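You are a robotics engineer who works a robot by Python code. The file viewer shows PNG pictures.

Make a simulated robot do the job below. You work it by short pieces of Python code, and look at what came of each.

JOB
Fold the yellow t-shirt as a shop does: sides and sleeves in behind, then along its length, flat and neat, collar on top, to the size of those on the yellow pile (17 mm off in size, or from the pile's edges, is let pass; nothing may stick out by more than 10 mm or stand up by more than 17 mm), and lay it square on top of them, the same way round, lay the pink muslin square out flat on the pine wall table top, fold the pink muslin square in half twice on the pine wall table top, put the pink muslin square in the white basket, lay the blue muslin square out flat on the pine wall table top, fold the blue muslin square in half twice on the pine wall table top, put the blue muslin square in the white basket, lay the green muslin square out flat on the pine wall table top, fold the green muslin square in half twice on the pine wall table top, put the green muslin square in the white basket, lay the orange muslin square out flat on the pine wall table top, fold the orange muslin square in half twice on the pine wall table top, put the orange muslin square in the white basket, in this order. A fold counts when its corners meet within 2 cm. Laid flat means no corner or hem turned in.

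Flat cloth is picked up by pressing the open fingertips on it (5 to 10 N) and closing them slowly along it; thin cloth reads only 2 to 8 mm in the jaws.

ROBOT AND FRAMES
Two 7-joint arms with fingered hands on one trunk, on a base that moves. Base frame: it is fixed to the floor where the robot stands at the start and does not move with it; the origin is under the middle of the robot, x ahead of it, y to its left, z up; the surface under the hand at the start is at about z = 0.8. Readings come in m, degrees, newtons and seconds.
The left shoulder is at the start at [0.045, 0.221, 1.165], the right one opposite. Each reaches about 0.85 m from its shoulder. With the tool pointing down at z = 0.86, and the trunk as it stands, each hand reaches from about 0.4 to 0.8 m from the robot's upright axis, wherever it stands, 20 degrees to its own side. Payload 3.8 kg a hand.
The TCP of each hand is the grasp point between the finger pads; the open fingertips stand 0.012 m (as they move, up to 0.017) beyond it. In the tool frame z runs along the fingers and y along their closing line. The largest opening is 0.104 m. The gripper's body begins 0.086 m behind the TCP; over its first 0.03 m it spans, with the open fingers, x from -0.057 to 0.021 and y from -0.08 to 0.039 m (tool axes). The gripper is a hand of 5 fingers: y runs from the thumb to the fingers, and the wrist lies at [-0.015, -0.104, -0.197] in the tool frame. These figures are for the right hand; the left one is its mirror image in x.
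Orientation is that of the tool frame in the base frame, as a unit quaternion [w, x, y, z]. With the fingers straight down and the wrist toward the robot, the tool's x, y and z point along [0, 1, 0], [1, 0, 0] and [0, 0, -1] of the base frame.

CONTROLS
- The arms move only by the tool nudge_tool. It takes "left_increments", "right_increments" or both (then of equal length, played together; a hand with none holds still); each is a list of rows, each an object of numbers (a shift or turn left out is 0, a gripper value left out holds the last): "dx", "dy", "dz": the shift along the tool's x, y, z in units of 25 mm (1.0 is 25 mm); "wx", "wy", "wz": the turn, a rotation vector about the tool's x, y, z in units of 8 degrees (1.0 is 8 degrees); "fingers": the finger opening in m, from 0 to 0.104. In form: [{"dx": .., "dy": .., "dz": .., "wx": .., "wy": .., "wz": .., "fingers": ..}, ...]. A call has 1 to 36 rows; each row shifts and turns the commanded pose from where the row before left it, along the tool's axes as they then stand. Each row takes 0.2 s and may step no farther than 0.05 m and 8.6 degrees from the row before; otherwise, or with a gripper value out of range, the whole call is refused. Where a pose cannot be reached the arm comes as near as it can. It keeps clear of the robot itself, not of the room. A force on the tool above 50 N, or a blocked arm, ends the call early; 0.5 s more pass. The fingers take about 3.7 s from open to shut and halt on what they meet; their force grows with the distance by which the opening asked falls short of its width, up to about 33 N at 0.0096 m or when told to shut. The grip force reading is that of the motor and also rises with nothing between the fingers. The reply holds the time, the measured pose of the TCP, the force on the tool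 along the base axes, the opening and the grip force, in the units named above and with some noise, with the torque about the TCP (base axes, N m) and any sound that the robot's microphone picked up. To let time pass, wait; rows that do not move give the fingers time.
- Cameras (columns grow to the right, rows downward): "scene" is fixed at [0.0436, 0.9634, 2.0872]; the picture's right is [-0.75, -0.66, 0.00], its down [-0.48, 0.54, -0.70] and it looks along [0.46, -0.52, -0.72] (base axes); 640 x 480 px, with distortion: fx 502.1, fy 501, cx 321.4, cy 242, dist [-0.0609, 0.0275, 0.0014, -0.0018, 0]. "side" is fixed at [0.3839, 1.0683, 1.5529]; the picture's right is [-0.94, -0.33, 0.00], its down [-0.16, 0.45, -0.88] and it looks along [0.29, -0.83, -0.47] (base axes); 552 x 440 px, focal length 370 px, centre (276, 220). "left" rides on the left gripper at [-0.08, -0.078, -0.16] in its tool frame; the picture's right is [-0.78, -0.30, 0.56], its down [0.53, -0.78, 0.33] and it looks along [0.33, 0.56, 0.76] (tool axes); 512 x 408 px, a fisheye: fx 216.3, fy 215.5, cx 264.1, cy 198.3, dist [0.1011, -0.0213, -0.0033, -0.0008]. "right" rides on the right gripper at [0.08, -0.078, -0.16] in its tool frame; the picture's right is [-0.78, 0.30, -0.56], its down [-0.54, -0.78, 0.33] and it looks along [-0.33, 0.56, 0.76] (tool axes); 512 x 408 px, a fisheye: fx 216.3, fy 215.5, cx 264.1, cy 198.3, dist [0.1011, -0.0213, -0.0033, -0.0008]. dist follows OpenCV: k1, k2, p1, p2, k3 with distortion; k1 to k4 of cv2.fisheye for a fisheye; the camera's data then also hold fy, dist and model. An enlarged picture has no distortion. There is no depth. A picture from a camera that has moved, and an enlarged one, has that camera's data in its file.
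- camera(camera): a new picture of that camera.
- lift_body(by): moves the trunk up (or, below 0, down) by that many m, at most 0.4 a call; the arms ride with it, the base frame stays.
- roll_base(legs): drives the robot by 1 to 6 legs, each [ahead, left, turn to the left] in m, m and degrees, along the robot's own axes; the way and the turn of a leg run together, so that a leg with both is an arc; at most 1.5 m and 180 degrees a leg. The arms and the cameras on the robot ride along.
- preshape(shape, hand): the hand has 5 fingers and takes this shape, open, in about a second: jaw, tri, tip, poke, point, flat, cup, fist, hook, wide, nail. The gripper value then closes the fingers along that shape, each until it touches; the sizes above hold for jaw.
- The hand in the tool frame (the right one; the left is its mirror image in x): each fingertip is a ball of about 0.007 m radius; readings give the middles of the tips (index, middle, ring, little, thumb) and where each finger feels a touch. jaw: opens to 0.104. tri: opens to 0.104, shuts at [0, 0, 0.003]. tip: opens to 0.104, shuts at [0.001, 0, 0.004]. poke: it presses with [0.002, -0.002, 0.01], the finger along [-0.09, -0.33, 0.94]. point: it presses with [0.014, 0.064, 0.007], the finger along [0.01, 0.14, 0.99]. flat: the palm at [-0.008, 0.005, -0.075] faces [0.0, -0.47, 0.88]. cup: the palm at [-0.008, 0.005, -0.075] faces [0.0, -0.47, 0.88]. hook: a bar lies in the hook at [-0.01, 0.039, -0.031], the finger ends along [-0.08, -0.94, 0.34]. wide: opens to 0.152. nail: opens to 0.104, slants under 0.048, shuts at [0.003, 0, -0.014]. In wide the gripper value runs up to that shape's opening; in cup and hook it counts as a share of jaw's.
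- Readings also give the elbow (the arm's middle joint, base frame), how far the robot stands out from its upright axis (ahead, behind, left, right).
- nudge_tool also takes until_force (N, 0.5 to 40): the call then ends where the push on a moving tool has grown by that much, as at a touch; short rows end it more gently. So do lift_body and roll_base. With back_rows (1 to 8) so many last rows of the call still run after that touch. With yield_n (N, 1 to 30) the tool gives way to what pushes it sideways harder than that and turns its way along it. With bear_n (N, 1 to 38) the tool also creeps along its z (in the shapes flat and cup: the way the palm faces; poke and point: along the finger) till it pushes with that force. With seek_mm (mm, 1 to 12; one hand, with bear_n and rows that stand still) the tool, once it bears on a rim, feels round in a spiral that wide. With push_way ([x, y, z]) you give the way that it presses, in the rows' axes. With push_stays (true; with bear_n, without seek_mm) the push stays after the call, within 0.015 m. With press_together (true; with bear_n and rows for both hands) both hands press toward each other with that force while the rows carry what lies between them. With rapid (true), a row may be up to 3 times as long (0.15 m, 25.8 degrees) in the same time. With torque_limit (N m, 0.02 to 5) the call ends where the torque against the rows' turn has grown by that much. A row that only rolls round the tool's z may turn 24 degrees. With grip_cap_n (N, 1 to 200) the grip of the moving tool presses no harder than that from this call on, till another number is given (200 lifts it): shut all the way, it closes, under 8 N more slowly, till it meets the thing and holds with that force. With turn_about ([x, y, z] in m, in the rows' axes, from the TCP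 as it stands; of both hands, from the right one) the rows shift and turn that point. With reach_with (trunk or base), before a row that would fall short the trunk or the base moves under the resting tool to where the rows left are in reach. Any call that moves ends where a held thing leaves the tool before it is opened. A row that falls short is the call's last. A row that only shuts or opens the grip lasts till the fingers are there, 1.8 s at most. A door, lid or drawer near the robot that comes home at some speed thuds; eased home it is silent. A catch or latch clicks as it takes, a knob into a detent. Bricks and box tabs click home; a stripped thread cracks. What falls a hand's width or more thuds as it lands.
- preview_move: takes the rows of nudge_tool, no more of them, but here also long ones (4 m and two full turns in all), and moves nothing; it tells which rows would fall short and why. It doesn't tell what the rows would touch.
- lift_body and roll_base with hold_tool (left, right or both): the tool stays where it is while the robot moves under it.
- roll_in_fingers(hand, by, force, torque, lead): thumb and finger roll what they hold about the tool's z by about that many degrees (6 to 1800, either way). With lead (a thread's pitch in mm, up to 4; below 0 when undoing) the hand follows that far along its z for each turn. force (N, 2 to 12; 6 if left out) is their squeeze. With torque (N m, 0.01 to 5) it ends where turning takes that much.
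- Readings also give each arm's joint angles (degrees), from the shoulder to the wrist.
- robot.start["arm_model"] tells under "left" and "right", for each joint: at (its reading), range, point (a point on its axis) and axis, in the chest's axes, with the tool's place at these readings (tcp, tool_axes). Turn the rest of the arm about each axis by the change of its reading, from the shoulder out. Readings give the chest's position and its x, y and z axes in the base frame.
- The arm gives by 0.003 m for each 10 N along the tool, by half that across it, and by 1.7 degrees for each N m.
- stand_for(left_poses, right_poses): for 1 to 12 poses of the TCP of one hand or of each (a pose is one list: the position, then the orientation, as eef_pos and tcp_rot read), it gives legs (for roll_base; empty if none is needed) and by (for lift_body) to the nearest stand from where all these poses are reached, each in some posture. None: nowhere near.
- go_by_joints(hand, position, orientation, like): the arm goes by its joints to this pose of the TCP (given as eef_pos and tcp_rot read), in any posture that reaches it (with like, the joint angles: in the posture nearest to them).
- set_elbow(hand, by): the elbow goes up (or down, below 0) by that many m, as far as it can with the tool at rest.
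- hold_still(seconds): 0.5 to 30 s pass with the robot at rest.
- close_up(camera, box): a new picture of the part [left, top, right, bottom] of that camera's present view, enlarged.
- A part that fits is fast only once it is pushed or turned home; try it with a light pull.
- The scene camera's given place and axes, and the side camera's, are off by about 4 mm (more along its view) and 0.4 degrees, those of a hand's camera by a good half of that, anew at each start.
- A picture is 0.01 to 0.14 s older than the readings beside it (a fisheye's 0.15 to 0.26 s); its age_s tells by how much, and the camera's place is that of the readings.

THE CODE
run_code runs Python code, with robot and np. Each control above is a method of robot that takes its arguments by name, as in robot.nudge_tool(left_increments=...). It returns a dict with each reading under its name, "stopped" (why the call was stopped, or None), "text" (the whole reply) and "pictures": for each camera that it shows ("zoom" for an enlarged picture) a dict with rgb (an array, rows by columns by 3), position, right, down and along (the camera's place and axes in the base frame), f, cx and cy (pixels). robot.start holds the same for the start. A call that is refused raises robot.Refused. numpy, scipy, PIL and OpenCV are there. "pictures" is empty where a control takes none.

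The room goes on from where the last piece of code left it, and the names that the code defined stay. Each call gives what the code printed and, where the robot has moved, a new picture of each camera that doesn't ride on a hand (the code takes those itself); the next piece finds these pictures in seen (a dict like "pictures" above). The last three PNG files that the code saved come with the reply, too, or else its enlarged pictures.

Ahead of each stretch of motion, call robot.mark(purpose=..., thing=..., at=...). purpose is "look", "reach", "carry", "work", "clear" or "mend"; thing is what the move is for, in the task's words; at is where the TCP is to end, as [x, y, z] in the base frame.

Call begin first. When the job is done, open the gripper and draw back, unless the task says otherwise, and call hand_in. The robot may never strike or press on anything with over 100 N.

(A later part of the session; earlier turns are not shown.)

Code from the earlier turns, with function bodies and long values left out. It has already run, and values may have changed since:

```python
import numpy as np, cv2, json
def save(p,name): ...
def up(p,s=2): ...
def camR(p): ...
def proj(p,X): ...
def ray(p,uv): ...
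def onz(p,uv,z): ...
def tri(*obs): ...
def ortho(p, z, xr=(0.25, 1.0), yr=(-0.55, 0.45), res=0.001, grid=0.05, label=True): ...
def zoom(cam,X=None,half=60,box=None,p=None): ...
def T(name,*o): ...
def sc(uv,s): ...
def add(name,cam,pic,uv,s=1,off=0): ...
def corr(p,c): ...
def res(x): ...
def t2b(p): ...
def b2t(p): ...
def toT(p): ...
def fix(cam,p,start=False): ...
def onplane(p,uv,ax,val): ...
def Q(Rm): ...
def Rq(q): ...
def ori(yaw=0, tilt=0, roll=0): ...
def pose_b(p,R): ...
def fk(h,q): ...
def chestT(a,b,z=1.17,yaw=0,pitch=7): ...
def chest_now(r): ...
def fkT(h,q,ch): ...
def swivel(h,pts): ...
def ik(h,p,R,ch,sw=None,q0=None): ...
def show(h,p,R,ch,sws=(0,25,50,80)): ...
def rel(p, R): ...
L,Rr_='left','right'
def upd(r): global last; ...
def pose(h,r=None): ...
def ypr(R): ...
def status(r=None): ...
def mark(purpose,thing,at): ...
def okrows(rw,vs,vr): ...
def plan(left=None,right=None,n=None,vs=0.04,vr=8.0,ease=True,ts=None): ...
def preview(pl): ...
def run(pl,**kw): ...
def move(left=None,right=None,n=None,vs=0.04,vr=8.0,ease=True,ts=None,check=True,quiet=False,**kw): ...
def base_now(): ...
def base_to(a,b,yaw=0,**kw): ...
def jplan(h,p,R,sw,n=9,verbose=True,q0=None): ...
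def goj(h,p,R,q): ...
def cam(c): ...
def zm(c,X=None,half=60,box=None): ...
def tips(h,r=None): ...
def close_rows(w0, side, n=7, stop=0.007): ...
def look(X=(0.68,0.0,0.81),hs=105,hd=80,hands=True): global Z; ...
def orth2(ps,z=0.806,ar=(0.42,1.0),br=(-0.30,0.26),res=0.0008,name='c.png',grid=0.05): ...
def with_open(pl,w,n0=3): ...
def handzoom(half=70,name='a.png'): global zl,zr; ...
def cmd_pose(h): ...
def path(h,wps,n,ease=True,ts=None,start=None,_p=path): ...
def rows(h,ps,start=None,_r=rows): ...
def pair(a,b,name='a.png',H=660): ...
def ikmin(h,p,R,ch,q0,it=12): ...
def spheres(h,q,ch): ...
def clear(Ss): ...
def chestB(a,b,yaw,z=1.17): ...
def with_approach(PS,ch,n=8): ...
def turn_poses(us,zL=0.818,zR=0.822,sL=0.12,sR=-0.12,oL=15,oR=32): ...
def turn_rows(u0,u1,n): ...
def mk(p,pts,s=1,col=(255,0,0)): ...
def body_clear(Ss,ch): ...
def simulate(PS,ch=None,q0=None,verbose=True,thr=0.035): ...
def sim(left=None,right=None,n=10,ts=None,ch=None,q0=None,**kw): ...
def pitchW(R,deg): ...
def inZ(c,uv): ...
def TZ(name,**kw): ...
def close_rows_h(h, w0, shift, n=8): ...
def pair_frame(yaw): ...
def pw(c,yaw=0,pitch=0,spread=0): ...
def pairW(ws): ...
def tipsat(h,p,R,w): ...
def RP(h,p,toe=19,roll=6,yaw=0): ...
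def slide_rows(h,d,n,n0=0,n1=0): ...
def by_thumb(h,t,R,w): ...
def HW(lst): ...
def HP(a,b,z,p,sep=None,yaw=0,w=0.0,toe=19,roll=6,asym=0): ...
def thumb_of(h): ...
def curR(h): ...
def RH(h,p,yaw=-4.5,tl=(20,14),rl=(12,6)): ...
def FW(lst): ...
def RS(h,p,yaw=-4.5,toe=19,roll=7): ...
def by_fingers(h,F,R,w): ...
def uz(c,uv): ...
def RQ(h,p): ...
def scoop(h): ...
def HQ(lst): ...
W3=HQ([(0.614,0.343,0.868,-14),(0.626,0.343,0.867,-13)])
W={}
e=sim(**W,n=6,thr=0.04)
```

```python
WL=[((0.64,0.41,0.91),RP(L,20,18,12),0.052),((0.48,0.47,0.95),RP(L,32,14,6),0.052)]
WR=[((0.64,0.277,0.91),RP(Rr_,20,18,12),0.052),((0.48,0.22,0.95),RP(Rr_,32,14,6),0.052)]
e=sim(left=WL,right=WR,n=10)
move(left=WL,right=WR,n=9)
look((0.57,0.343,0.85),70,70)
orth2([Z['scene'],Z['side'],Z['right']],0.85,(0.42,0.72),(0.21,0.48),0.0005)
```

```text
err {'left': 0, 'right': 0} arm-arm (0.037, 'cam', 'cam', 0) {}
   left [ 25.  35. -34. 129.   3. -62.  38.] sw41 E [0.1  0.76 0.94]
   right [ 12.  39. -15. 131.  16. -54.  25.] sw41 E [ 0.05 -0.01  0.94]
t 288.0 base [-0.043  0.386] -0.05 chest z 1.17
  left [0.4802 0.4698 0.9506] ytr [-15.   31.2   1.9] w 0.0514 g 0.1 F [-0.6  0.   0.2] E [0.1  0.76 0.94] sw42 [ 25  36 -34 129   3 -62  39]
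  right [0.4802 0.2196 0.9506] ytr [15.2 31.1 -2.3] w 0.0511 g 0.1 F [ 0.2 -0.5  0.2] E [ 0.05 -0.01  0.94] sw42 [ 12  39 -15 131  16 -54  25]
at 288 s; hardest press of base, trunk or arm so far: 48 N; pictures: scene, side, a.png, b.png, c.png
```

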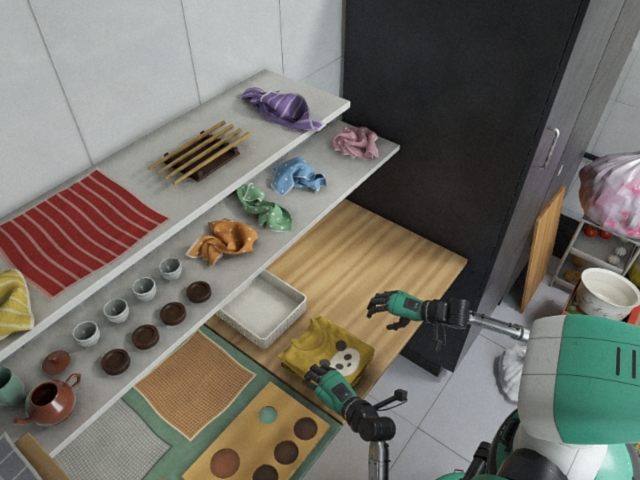

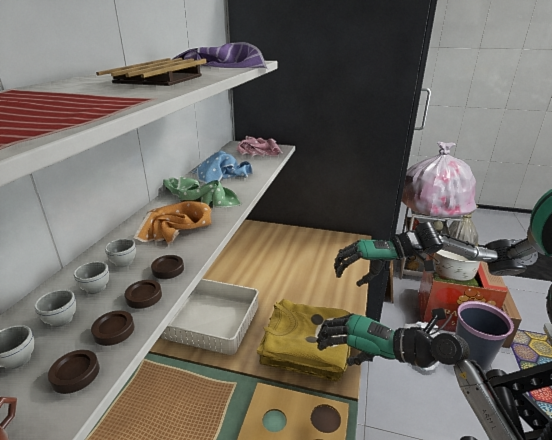

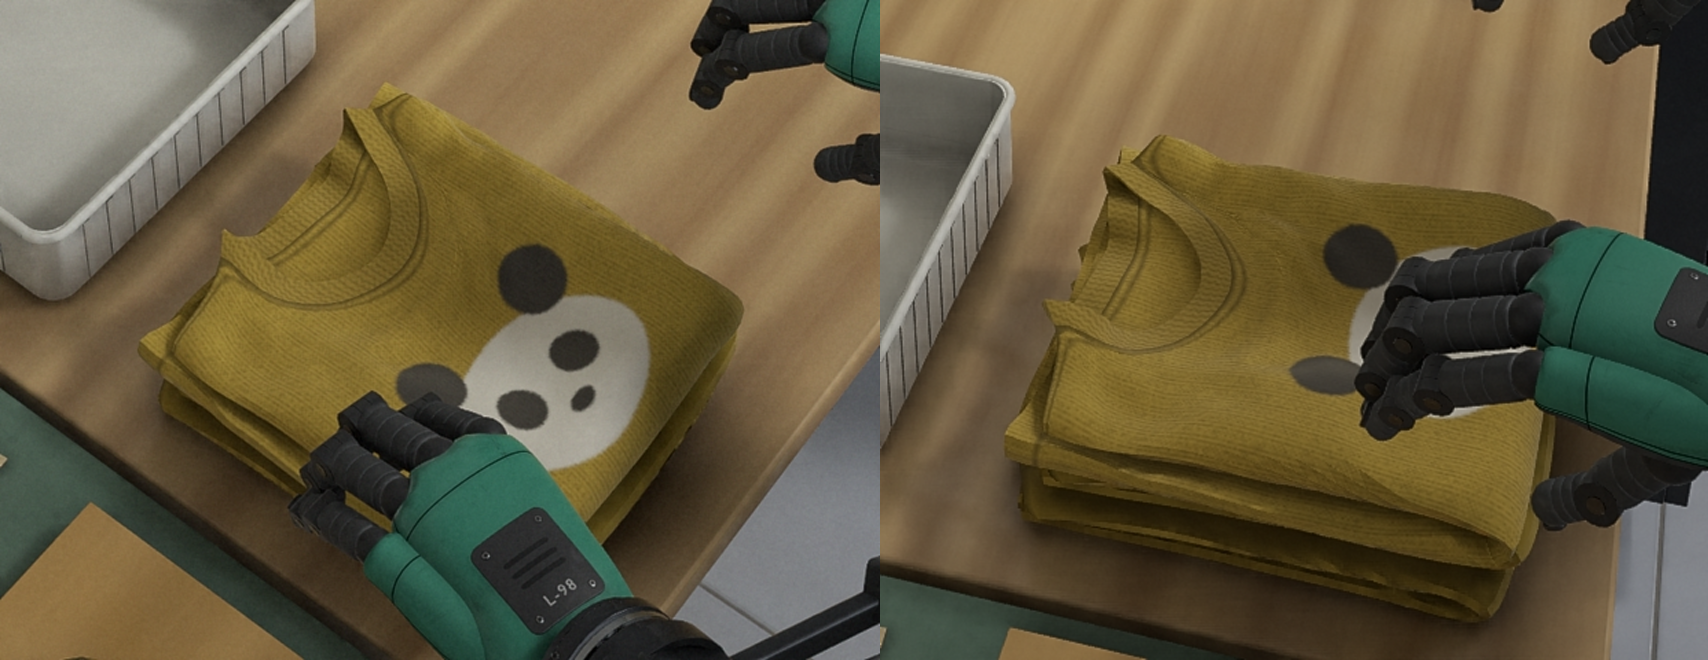

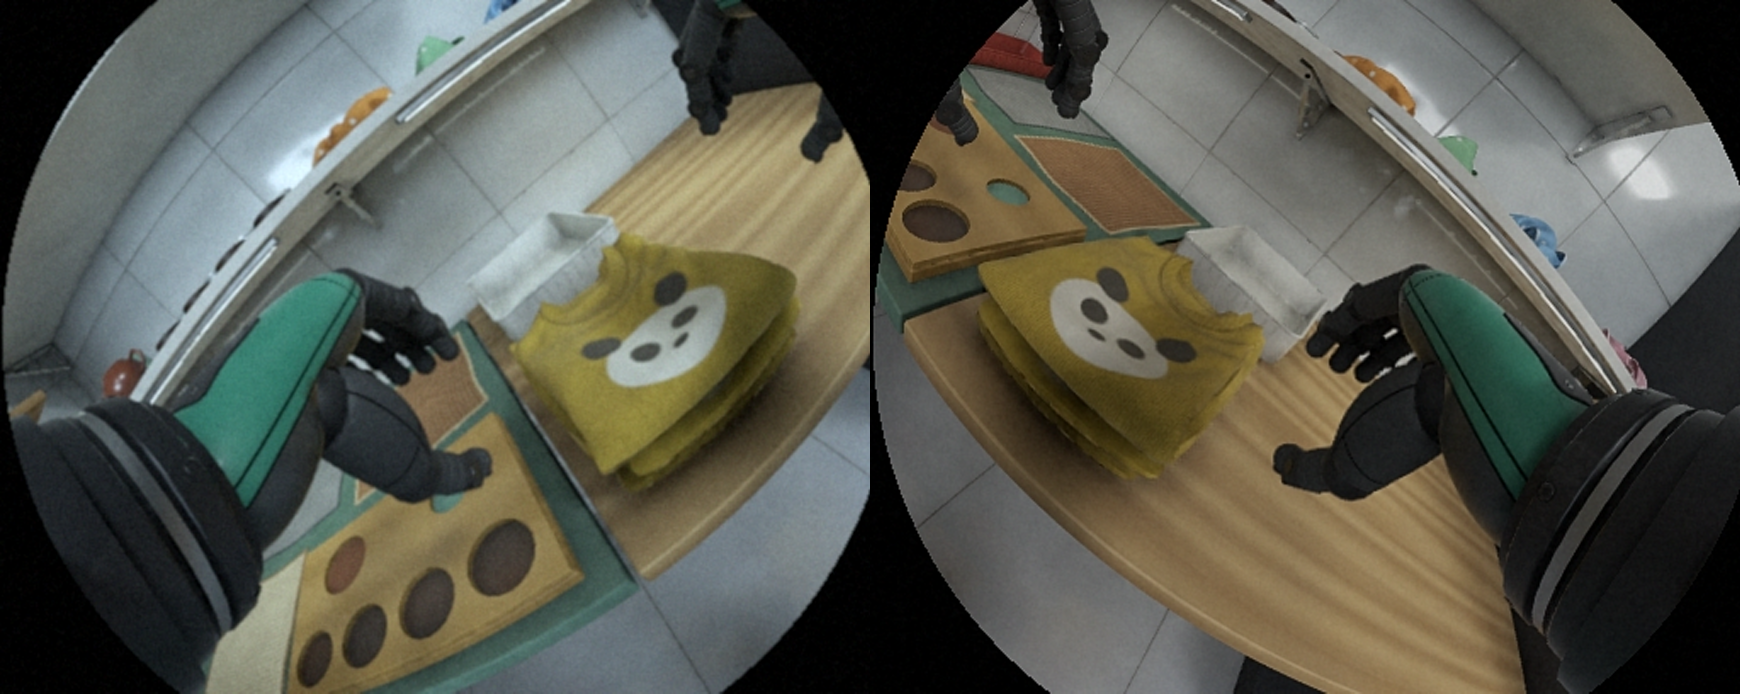

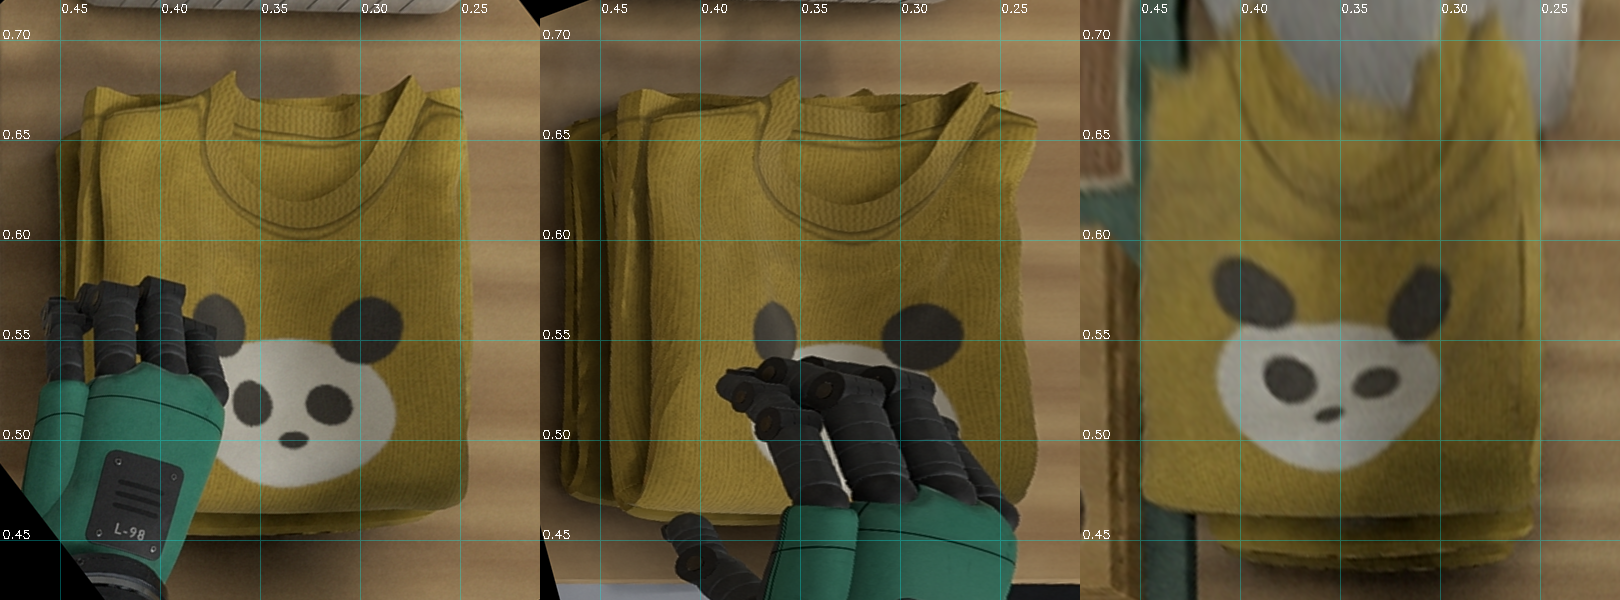

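```python
TZ('nose',scene=(583,398),left=(681,339),right=(1097,335))
TZ('eyeL',scene=(522,409),left=(646,352),right=(1093,308))
TZ('eyeR',scene=(574,351),left=(684,317),right=(1131,349))
TZ('earL',scene=(431,390),side=(1327,376),left=(601,348),right=(1113,284))
TZ('earR',scene=(532,279),side=(1360,257),left=(670,288),right=(1175,350))
TZ('colL',scene=(222,229),side=(1042,301),left=(542,303),right=(1177,254))
TZ('colR',scene=(346,108),side=(1105,165),left=(604,246),right=(1252,311))
TZ('neck',scene=(371,304),side=(1223,322))
TZ('shL',scene=(169,358),side=(1043,441))
TZ('hemL top',scene=(140,337),side=(1005,433))
TZ('hemL bot',scene=(139,352),side=(1007,456))
TZ('shR',scene=(408,94),side=(1163,136),left=(622,234))
TZ('hemR',scene=(386,83),side=(1122,151))
zl=zm('left',(0.57,0.343,0.85),75); zr=zm('right',(0.57,0.343,0.85),75)
save(np.hstack([up(zl,1.7),up(zr,1.7)]),'b.png')
zs=zm('scene',(0.66,0.343,0.85),42); zd=zm('side',(0.66,0.343,0.85),42)
save(np.hstack([cv2.resize(zs['rgb'],(880,660),interpolation=cv2.INTER_CUBIC),cv2.resize(zd['rgb'],(828,660),interpolation=cv2.INTER_CUBIC)]),'a.png')
```

```text
nose [0.4916 0.3432 0.87  ] [array([3.4, 1.9]), array([-2.8, -0.1]), array([0.7, 1.3])]
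eyeL [0.5094 0.3634 0.8684] [array([4.3, 3.1]), array([-3.6, -0.4]), array([1.1, 1.9])]
eyeR [0.5101 0.3241 0.8653] [array([2.9, 2. ]), array([-2.7, -0.4]), array([0.5, 1.4])]
earL [0.5499 0.3789 0.8657] [array([1.5, 1.1]), array([2.2, 0.7]), array([-2.8, -0.1]), array([1. , 1.9])]
earR [0.5483 0.3041 0.863 ] [array([2. , 1.7]), array([2.2, 1. ]), array([-3. ,  0.2]), array([1.6, 1.7])]
colL [0.6693 0.38   0.8729] [array([ 1. , 10.8]), array([7.1, 6.8]), array([-4.5,  0.6]), array([7.2, 2.7])]
colR [0.67   0.2863 0.8735] [array([2.3, 0.3]), array([2.7, 0.6]), array([-4.2,  0.1]), array([0.5, 3. ])]
neck [0.5992 0.3603 0.8656] [array([-0. , -0.2]), array([0.4, 0.2])]
shL [0.6579 0.4328 0.8551] [array([0.2, 0.3]), array([ 0. , -0.1])]
hemL top [0.6743 0.4332 0.856 ] [array([0.6, 1.1]), array([-0.6, -0.8])]
hemL bot [0.6735 0.4354 0.846 ] [array([1. , 1.9]), array([-1.3, -1.5])]
shR [0.6513 0.2624 0.8742] [array([2.3, 0.3]), array([-1.3,  1.6]), array([-0.3, -0.5])]
hemR [0.6727 0.2538 0.8552] [array([0.5, 0.8]), array([-0.4, -0.5])]
at 288 s; hardest press of base, trunk or arm so far: 48 N; pictures: b.png, a.png
```

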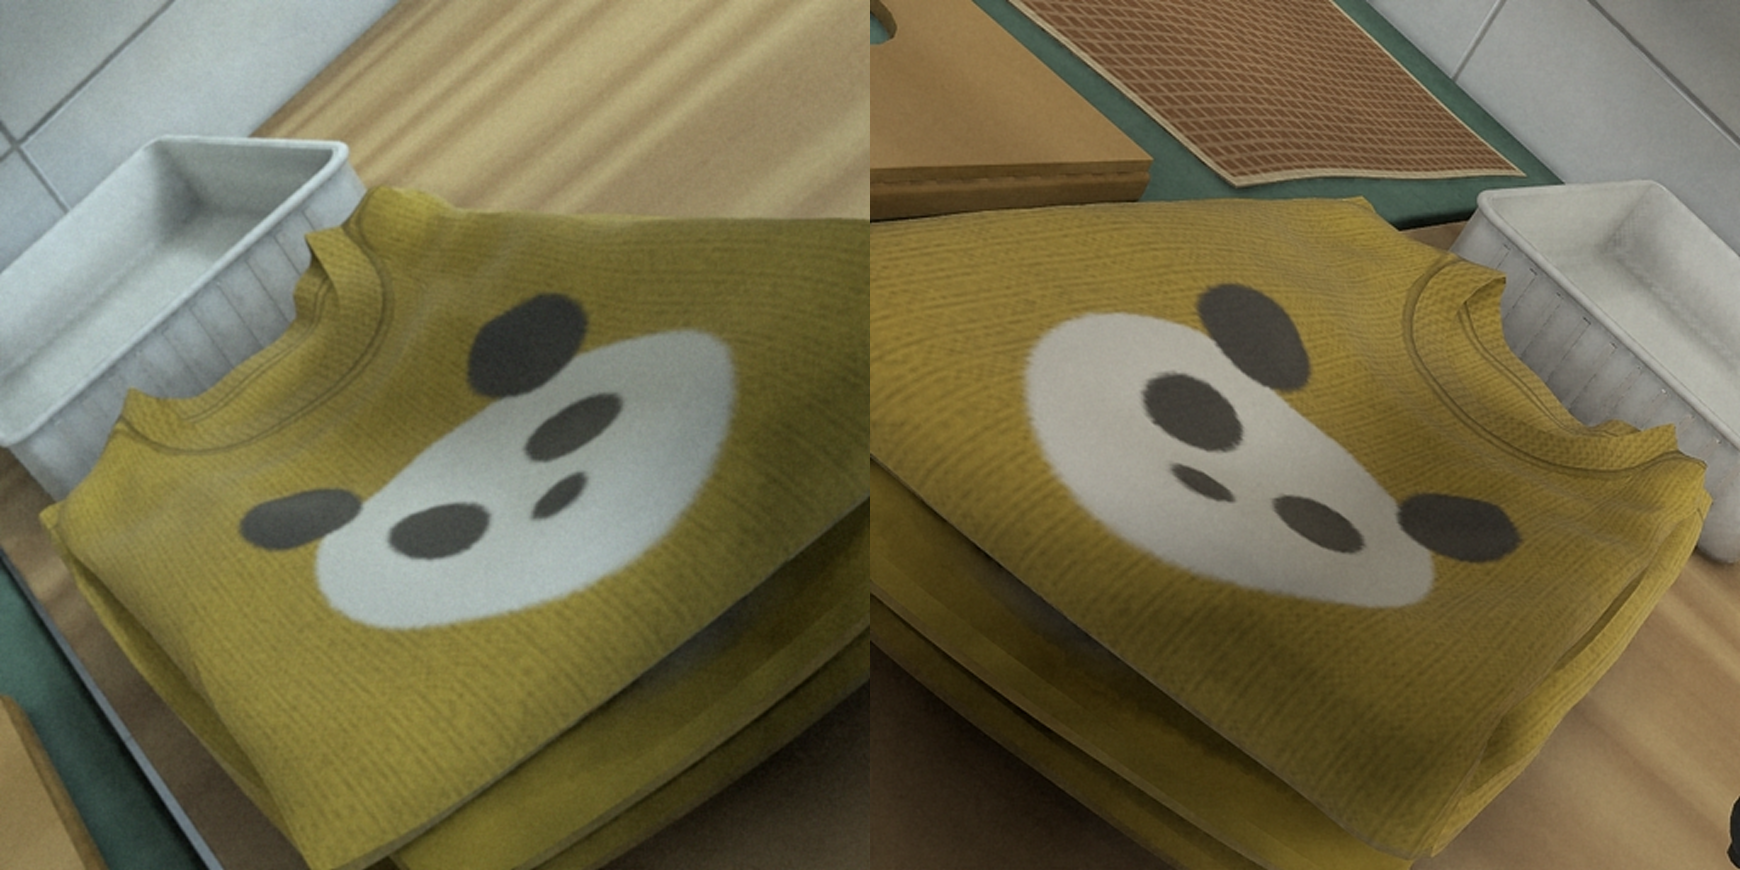

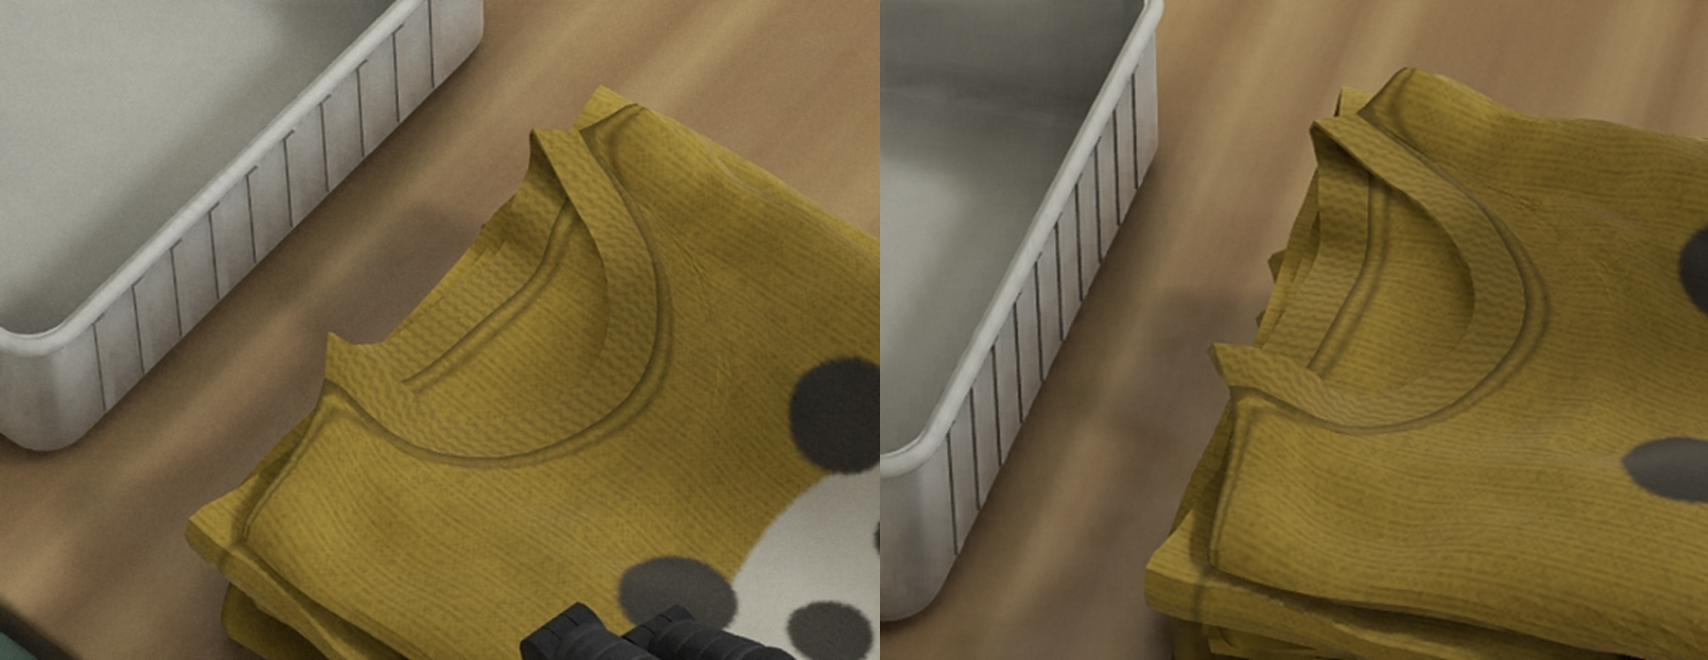

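```python
RL0=ori(-25,1.5,-5); RR0=ori(25,1.5,5)
WL=[((0.56,0.425,0.92),RP(L,12,22,6),0.04),((0.598,0.40,0.885),RL0,0.03),((0.60,0.40,0.861),RL0,0.03)]
WR=[((0.56,0.265,0.92),RP(Rr_,12,22,6),0.04),((0.598,0.288,0.885),RR0,0.03),((0.60,0.288,0.863),RR0,0.03)]
e=sim(left=WL,right=WR,n=12); assert e[1][0]>0.005
mark('work','yellow t-shirt: smooth the top over the hem',(0.612,0.344,0.857))
move(left=WL,right=WR,n=10,quiet=True)
run({h+'_increments':[{}]*5 for h in(L,Rr_)},bear_n=2); status()
look((0.62,0.343,0.85),70,70)
Z0=dict(Z)
```

```text
err {'left': 0, 'right': 0} arm-arm (0.012, 'cam', 'cam', 11) {}
   left [ 57.  12. -42.  71.  37. -65.  12.] sw39 E [0.24 0.65 1.  ]
   right [ 52.  19. -34.  75.  41. -68.   3.] sw37 E [0.22 0.09 0.99]
t 292.1 base [-0.043  0.386] -0.05 chest z 1.17
  left [0.5995 0.3998 0.8618] ytr [-24.9   1.6  -5. ] w 0.0294 g 0.0 F [ 0.9 -1.2  2.3] E [0.24 0.64 0.99] sw38 [ 56  12 -41  71  36 -66  12]
  right [0.6002 0.2873 0.8633] ytr [24.7  1.5  5.1] w 0.0252 g 1.1 F [0.8 0.3 2.2] E [0.22 0.09 0.98] sw36 [ 52  18 -33  76  40 -68   3]
at 292 s; hardest press of base, trunk or arm so far: 48 N; pictures: scene, side, a.png, b.png
```

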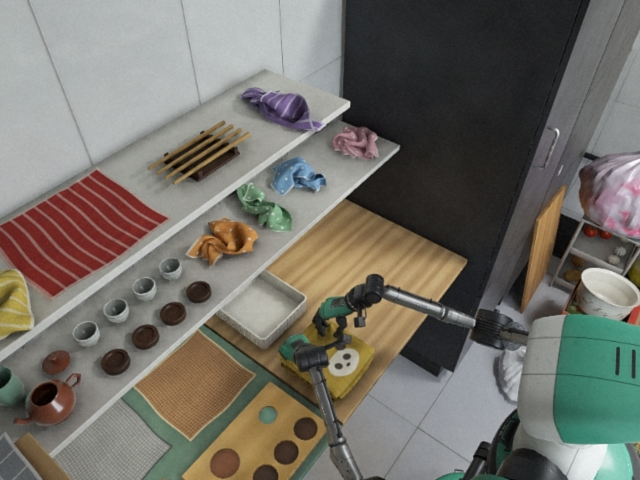

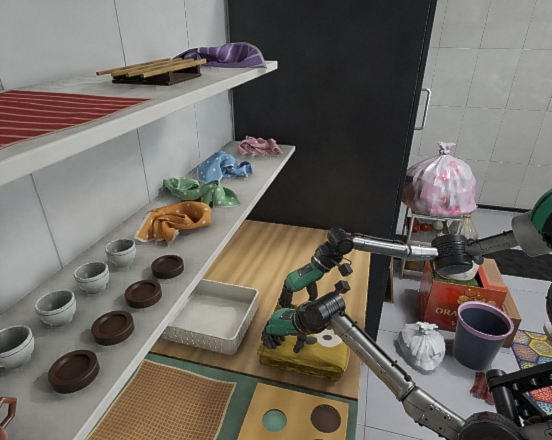

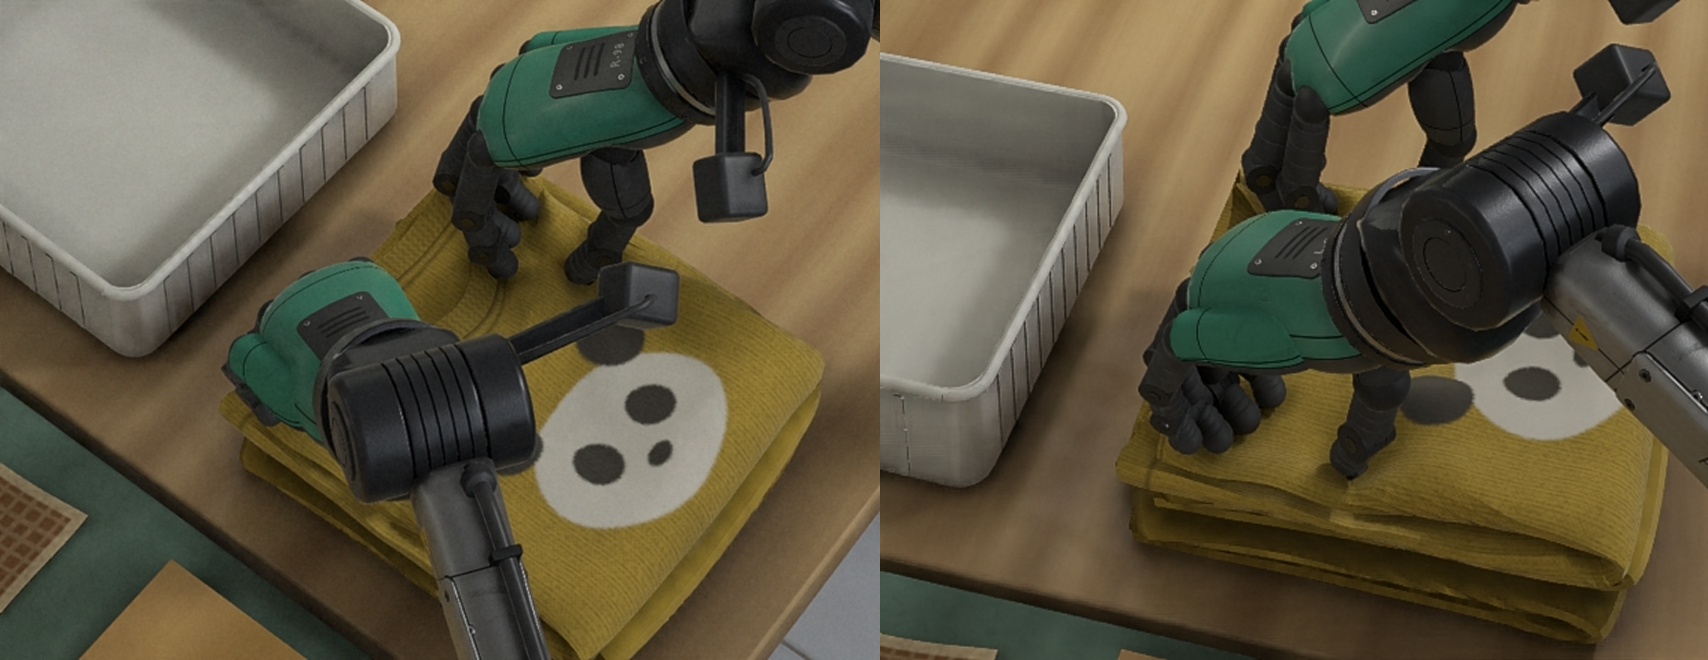

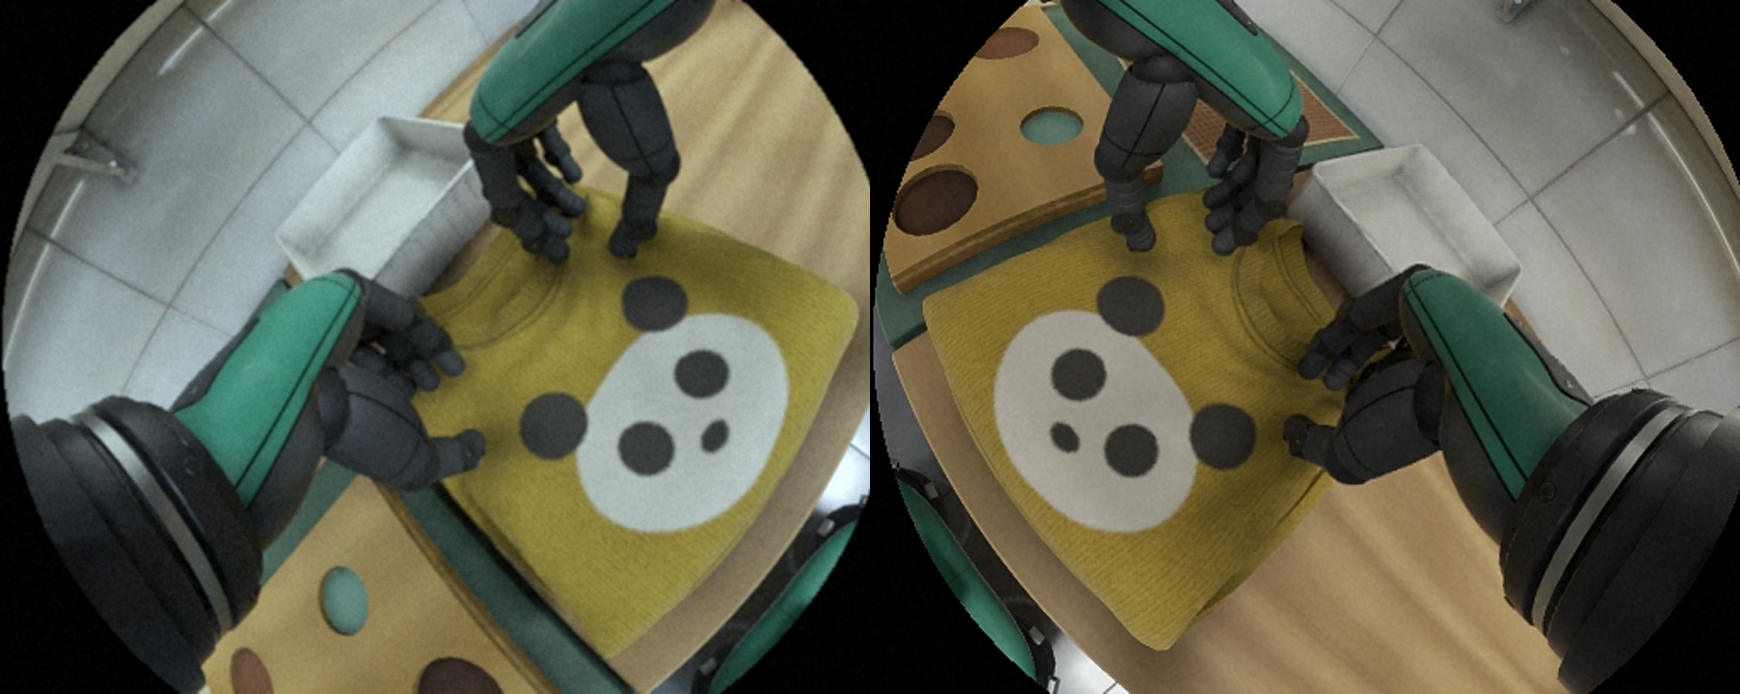

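```python
run({h+'_increments':slide_rows(h,(0.007,0,0),3) for h in(L,Rr_)},bear_n=1.5); status()
look((0.62,0.343,0.85),70,70,hands=False)
A=ortho(Z0['side'],0.848,(0.43,0.71),(0.39,0.48),0.0003,0.02); B=ortho(Z['side'],0.848,(0.43,0.71),(0.39,0.48),0.0003,0.02)
C=ortho(Z0['scene'],0.848,(0.43,0.71),(0.39,0.48),0.0003,0.02); D_=ortho(Z['scene'],0.848,(0.43,0.71),(0.39,0.48),0.0003,0.02)
save(np.hstack([A,B,C,D_]),'c.png')
```

```text
t 293.3 base [-0.043  0.386] -0.05 chest z 1.17
  left [0.6061 0.4007 0.8621] ytr [-24.9   1.4  -4.9] w 0.0297 g 0.1 F [-1.3 -0.1  1.4] E [0.24 0.64 1.  ] sw38 [ 58  11 -41  69  36 -65  11]
  right [0.606  0.288  0.8637] ytr [24.6  1.5  5.3] w 0.0252 g 1.4 F [-1.1 -0.4  1.5] E [0.22 0.09 0.99] sw36 [ 53  18 -33  73  40 -68   2]
at 294 s; hardest press of base, trunk or arm so far: 48 N; pictures: scene, side, a.png, c.png
```

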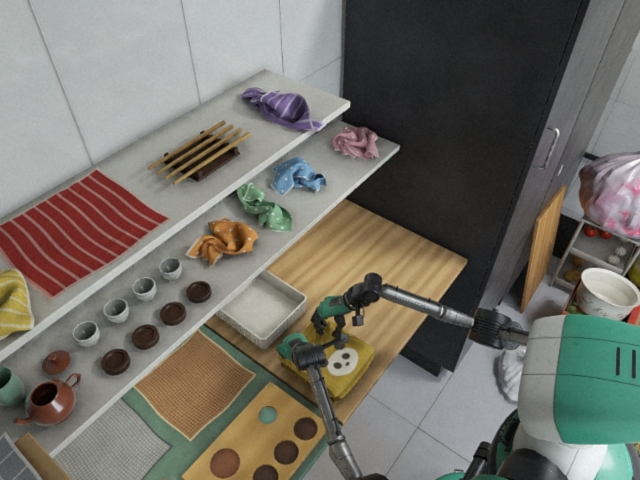

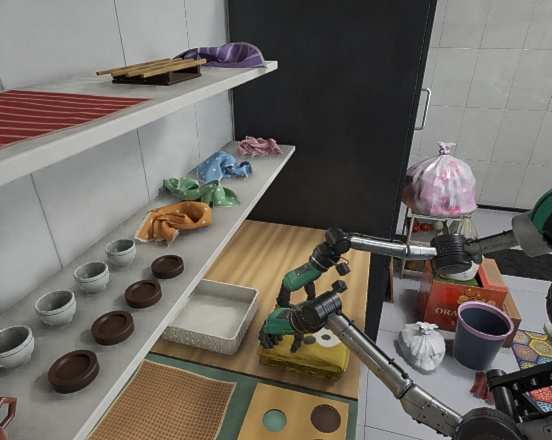

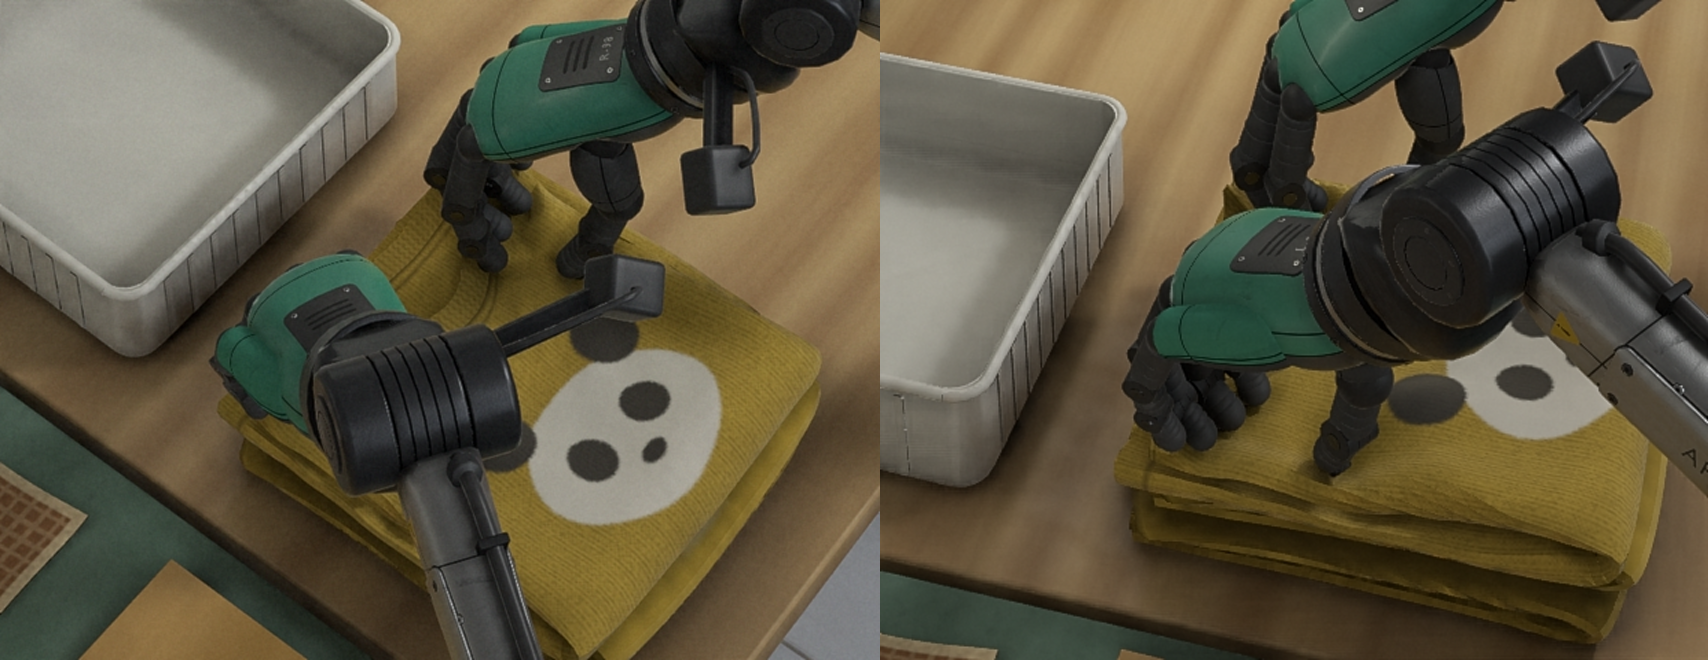

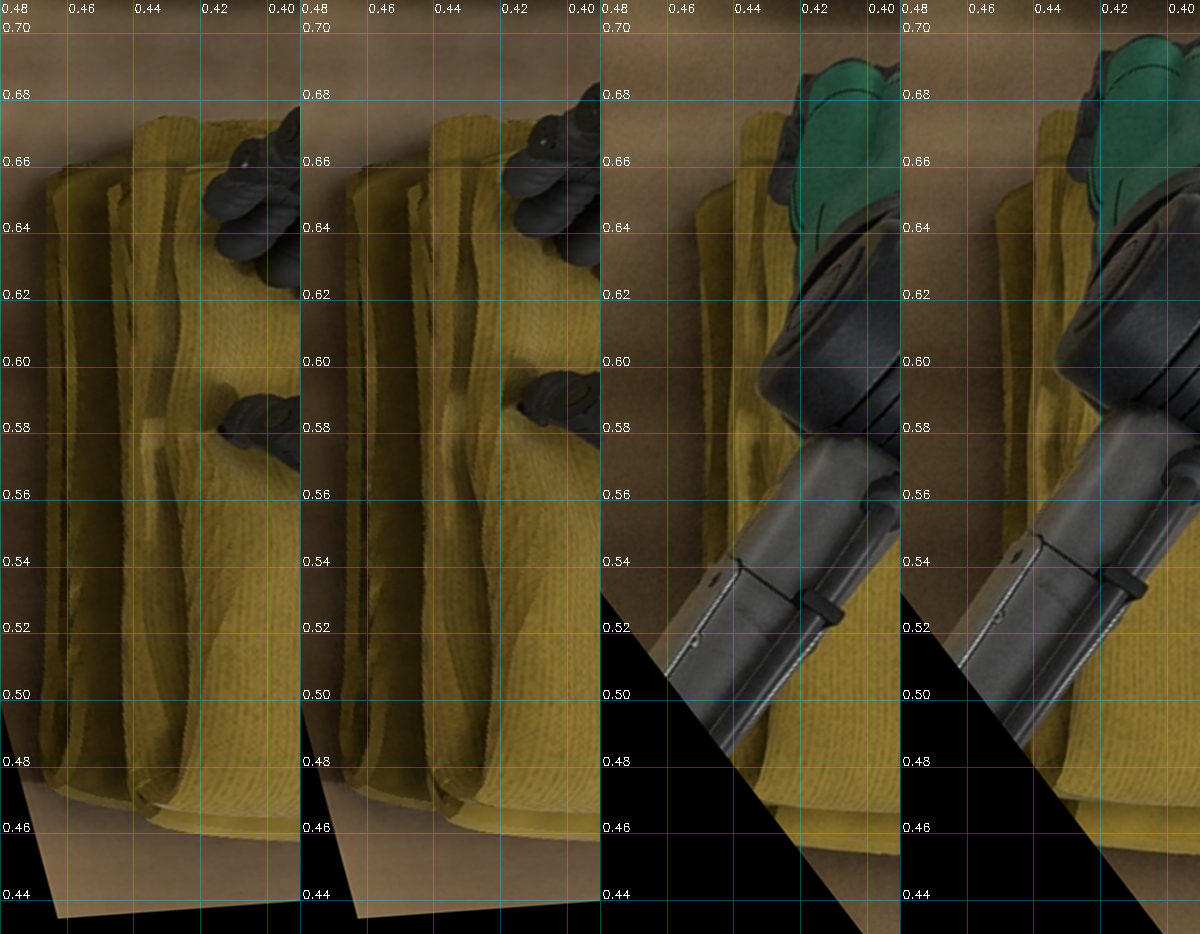

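```python
run({h+'_increments':slide_rows(h,(0.008,0,0),3) for h in(L,Rr_)},bear_n=1.5); status()
pL,RL_=cmd_pose(L); pR,RR_=cmd_pose(Rr_)
WL=[(pL+[0,0.002,0.035],RL_,0.03),((0.55,0.45,0.94),RP(L,20,18,6),0.045),((0.45,0.50,0.97),RP(L,35,12,4),0.05)]
WR=[(pR+[0,-0.002,0.035],RR_,0.03),((0.56,0.24,0.94),RP(Rr_,20,18,6),0.045),((0.50,0.19,0.97),RP(Rr_,35,12,4),0.05)]
e=sim(left=WL,right=WR,n=12); assert e[1][0]>0.005
mark('clear','yellow t-shirt on the pile',(0.47,0.345,0.97))
move(left=WL,right=WR,n=10)
look((0.57,0.343,0.85),70,70)
orth2([Z['scene'],Z['side']],0.855,(0.43,0.72),(0.22,0.47),0.0004,grid=0.02)
```

```text
t 295.4 base [-0.043  0.386] -0.05 chest z 1.17
  left [0.6143 0.4001 0.8621] ytr [-24.9   1.5  -4.9] w 0.028 g 0.0 F [-0.8 -0.2  1.3] E [0.24 0.64 1.  ] sw37 [ 59  10 -41  66  37 -64  10]
  right [0.6143 0.2871 0.8636] ytr [24.6  1.5  5.1] w 0.0252 g 0.4 F [-1.5 -0.3  1.7] E [0.23 0.09 0.99] sw35 [ 55  17 -33  70  41 -67   1]
err {'left': 0, 'right': 0} arm-arm (0.013, 'cam', 'cam', 0) {}
   left [ 19.  42. -30. 138.  -1. -63.  43.] sw45 E [0.07 0.79 0.95]
   right [ 13.  41. -12. 129.  16. -52.  26.] sw44 E [ 0.05 -0.02  0.95]
t 298.2 base [-0.043  0.386] -0.05 chest z 1.171
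  left [0.4505 0.5001 0.9693] ytr [-12.2  34.    3.7] w 0.0483 g 0.0 F [-0.6  0.   0.5] E [0.07 0.79 0.95] sw44 [ 18  42 -30 138  -1 -63  42]
  right [0.5006 0.1899 0.9692] ytr [12.2 34.2 -3.5] w 0.049 g 0.0 F [ 0.1 -0.6  0.1] E [ 0.05 -0.02  0.94] sw43 [ 13  40 -12 129  16 -52  25]
at 298 s; hardest press of base, trunk or arm so far: 48 N; pictures: scene, side, a.png, b.png, c.png
```

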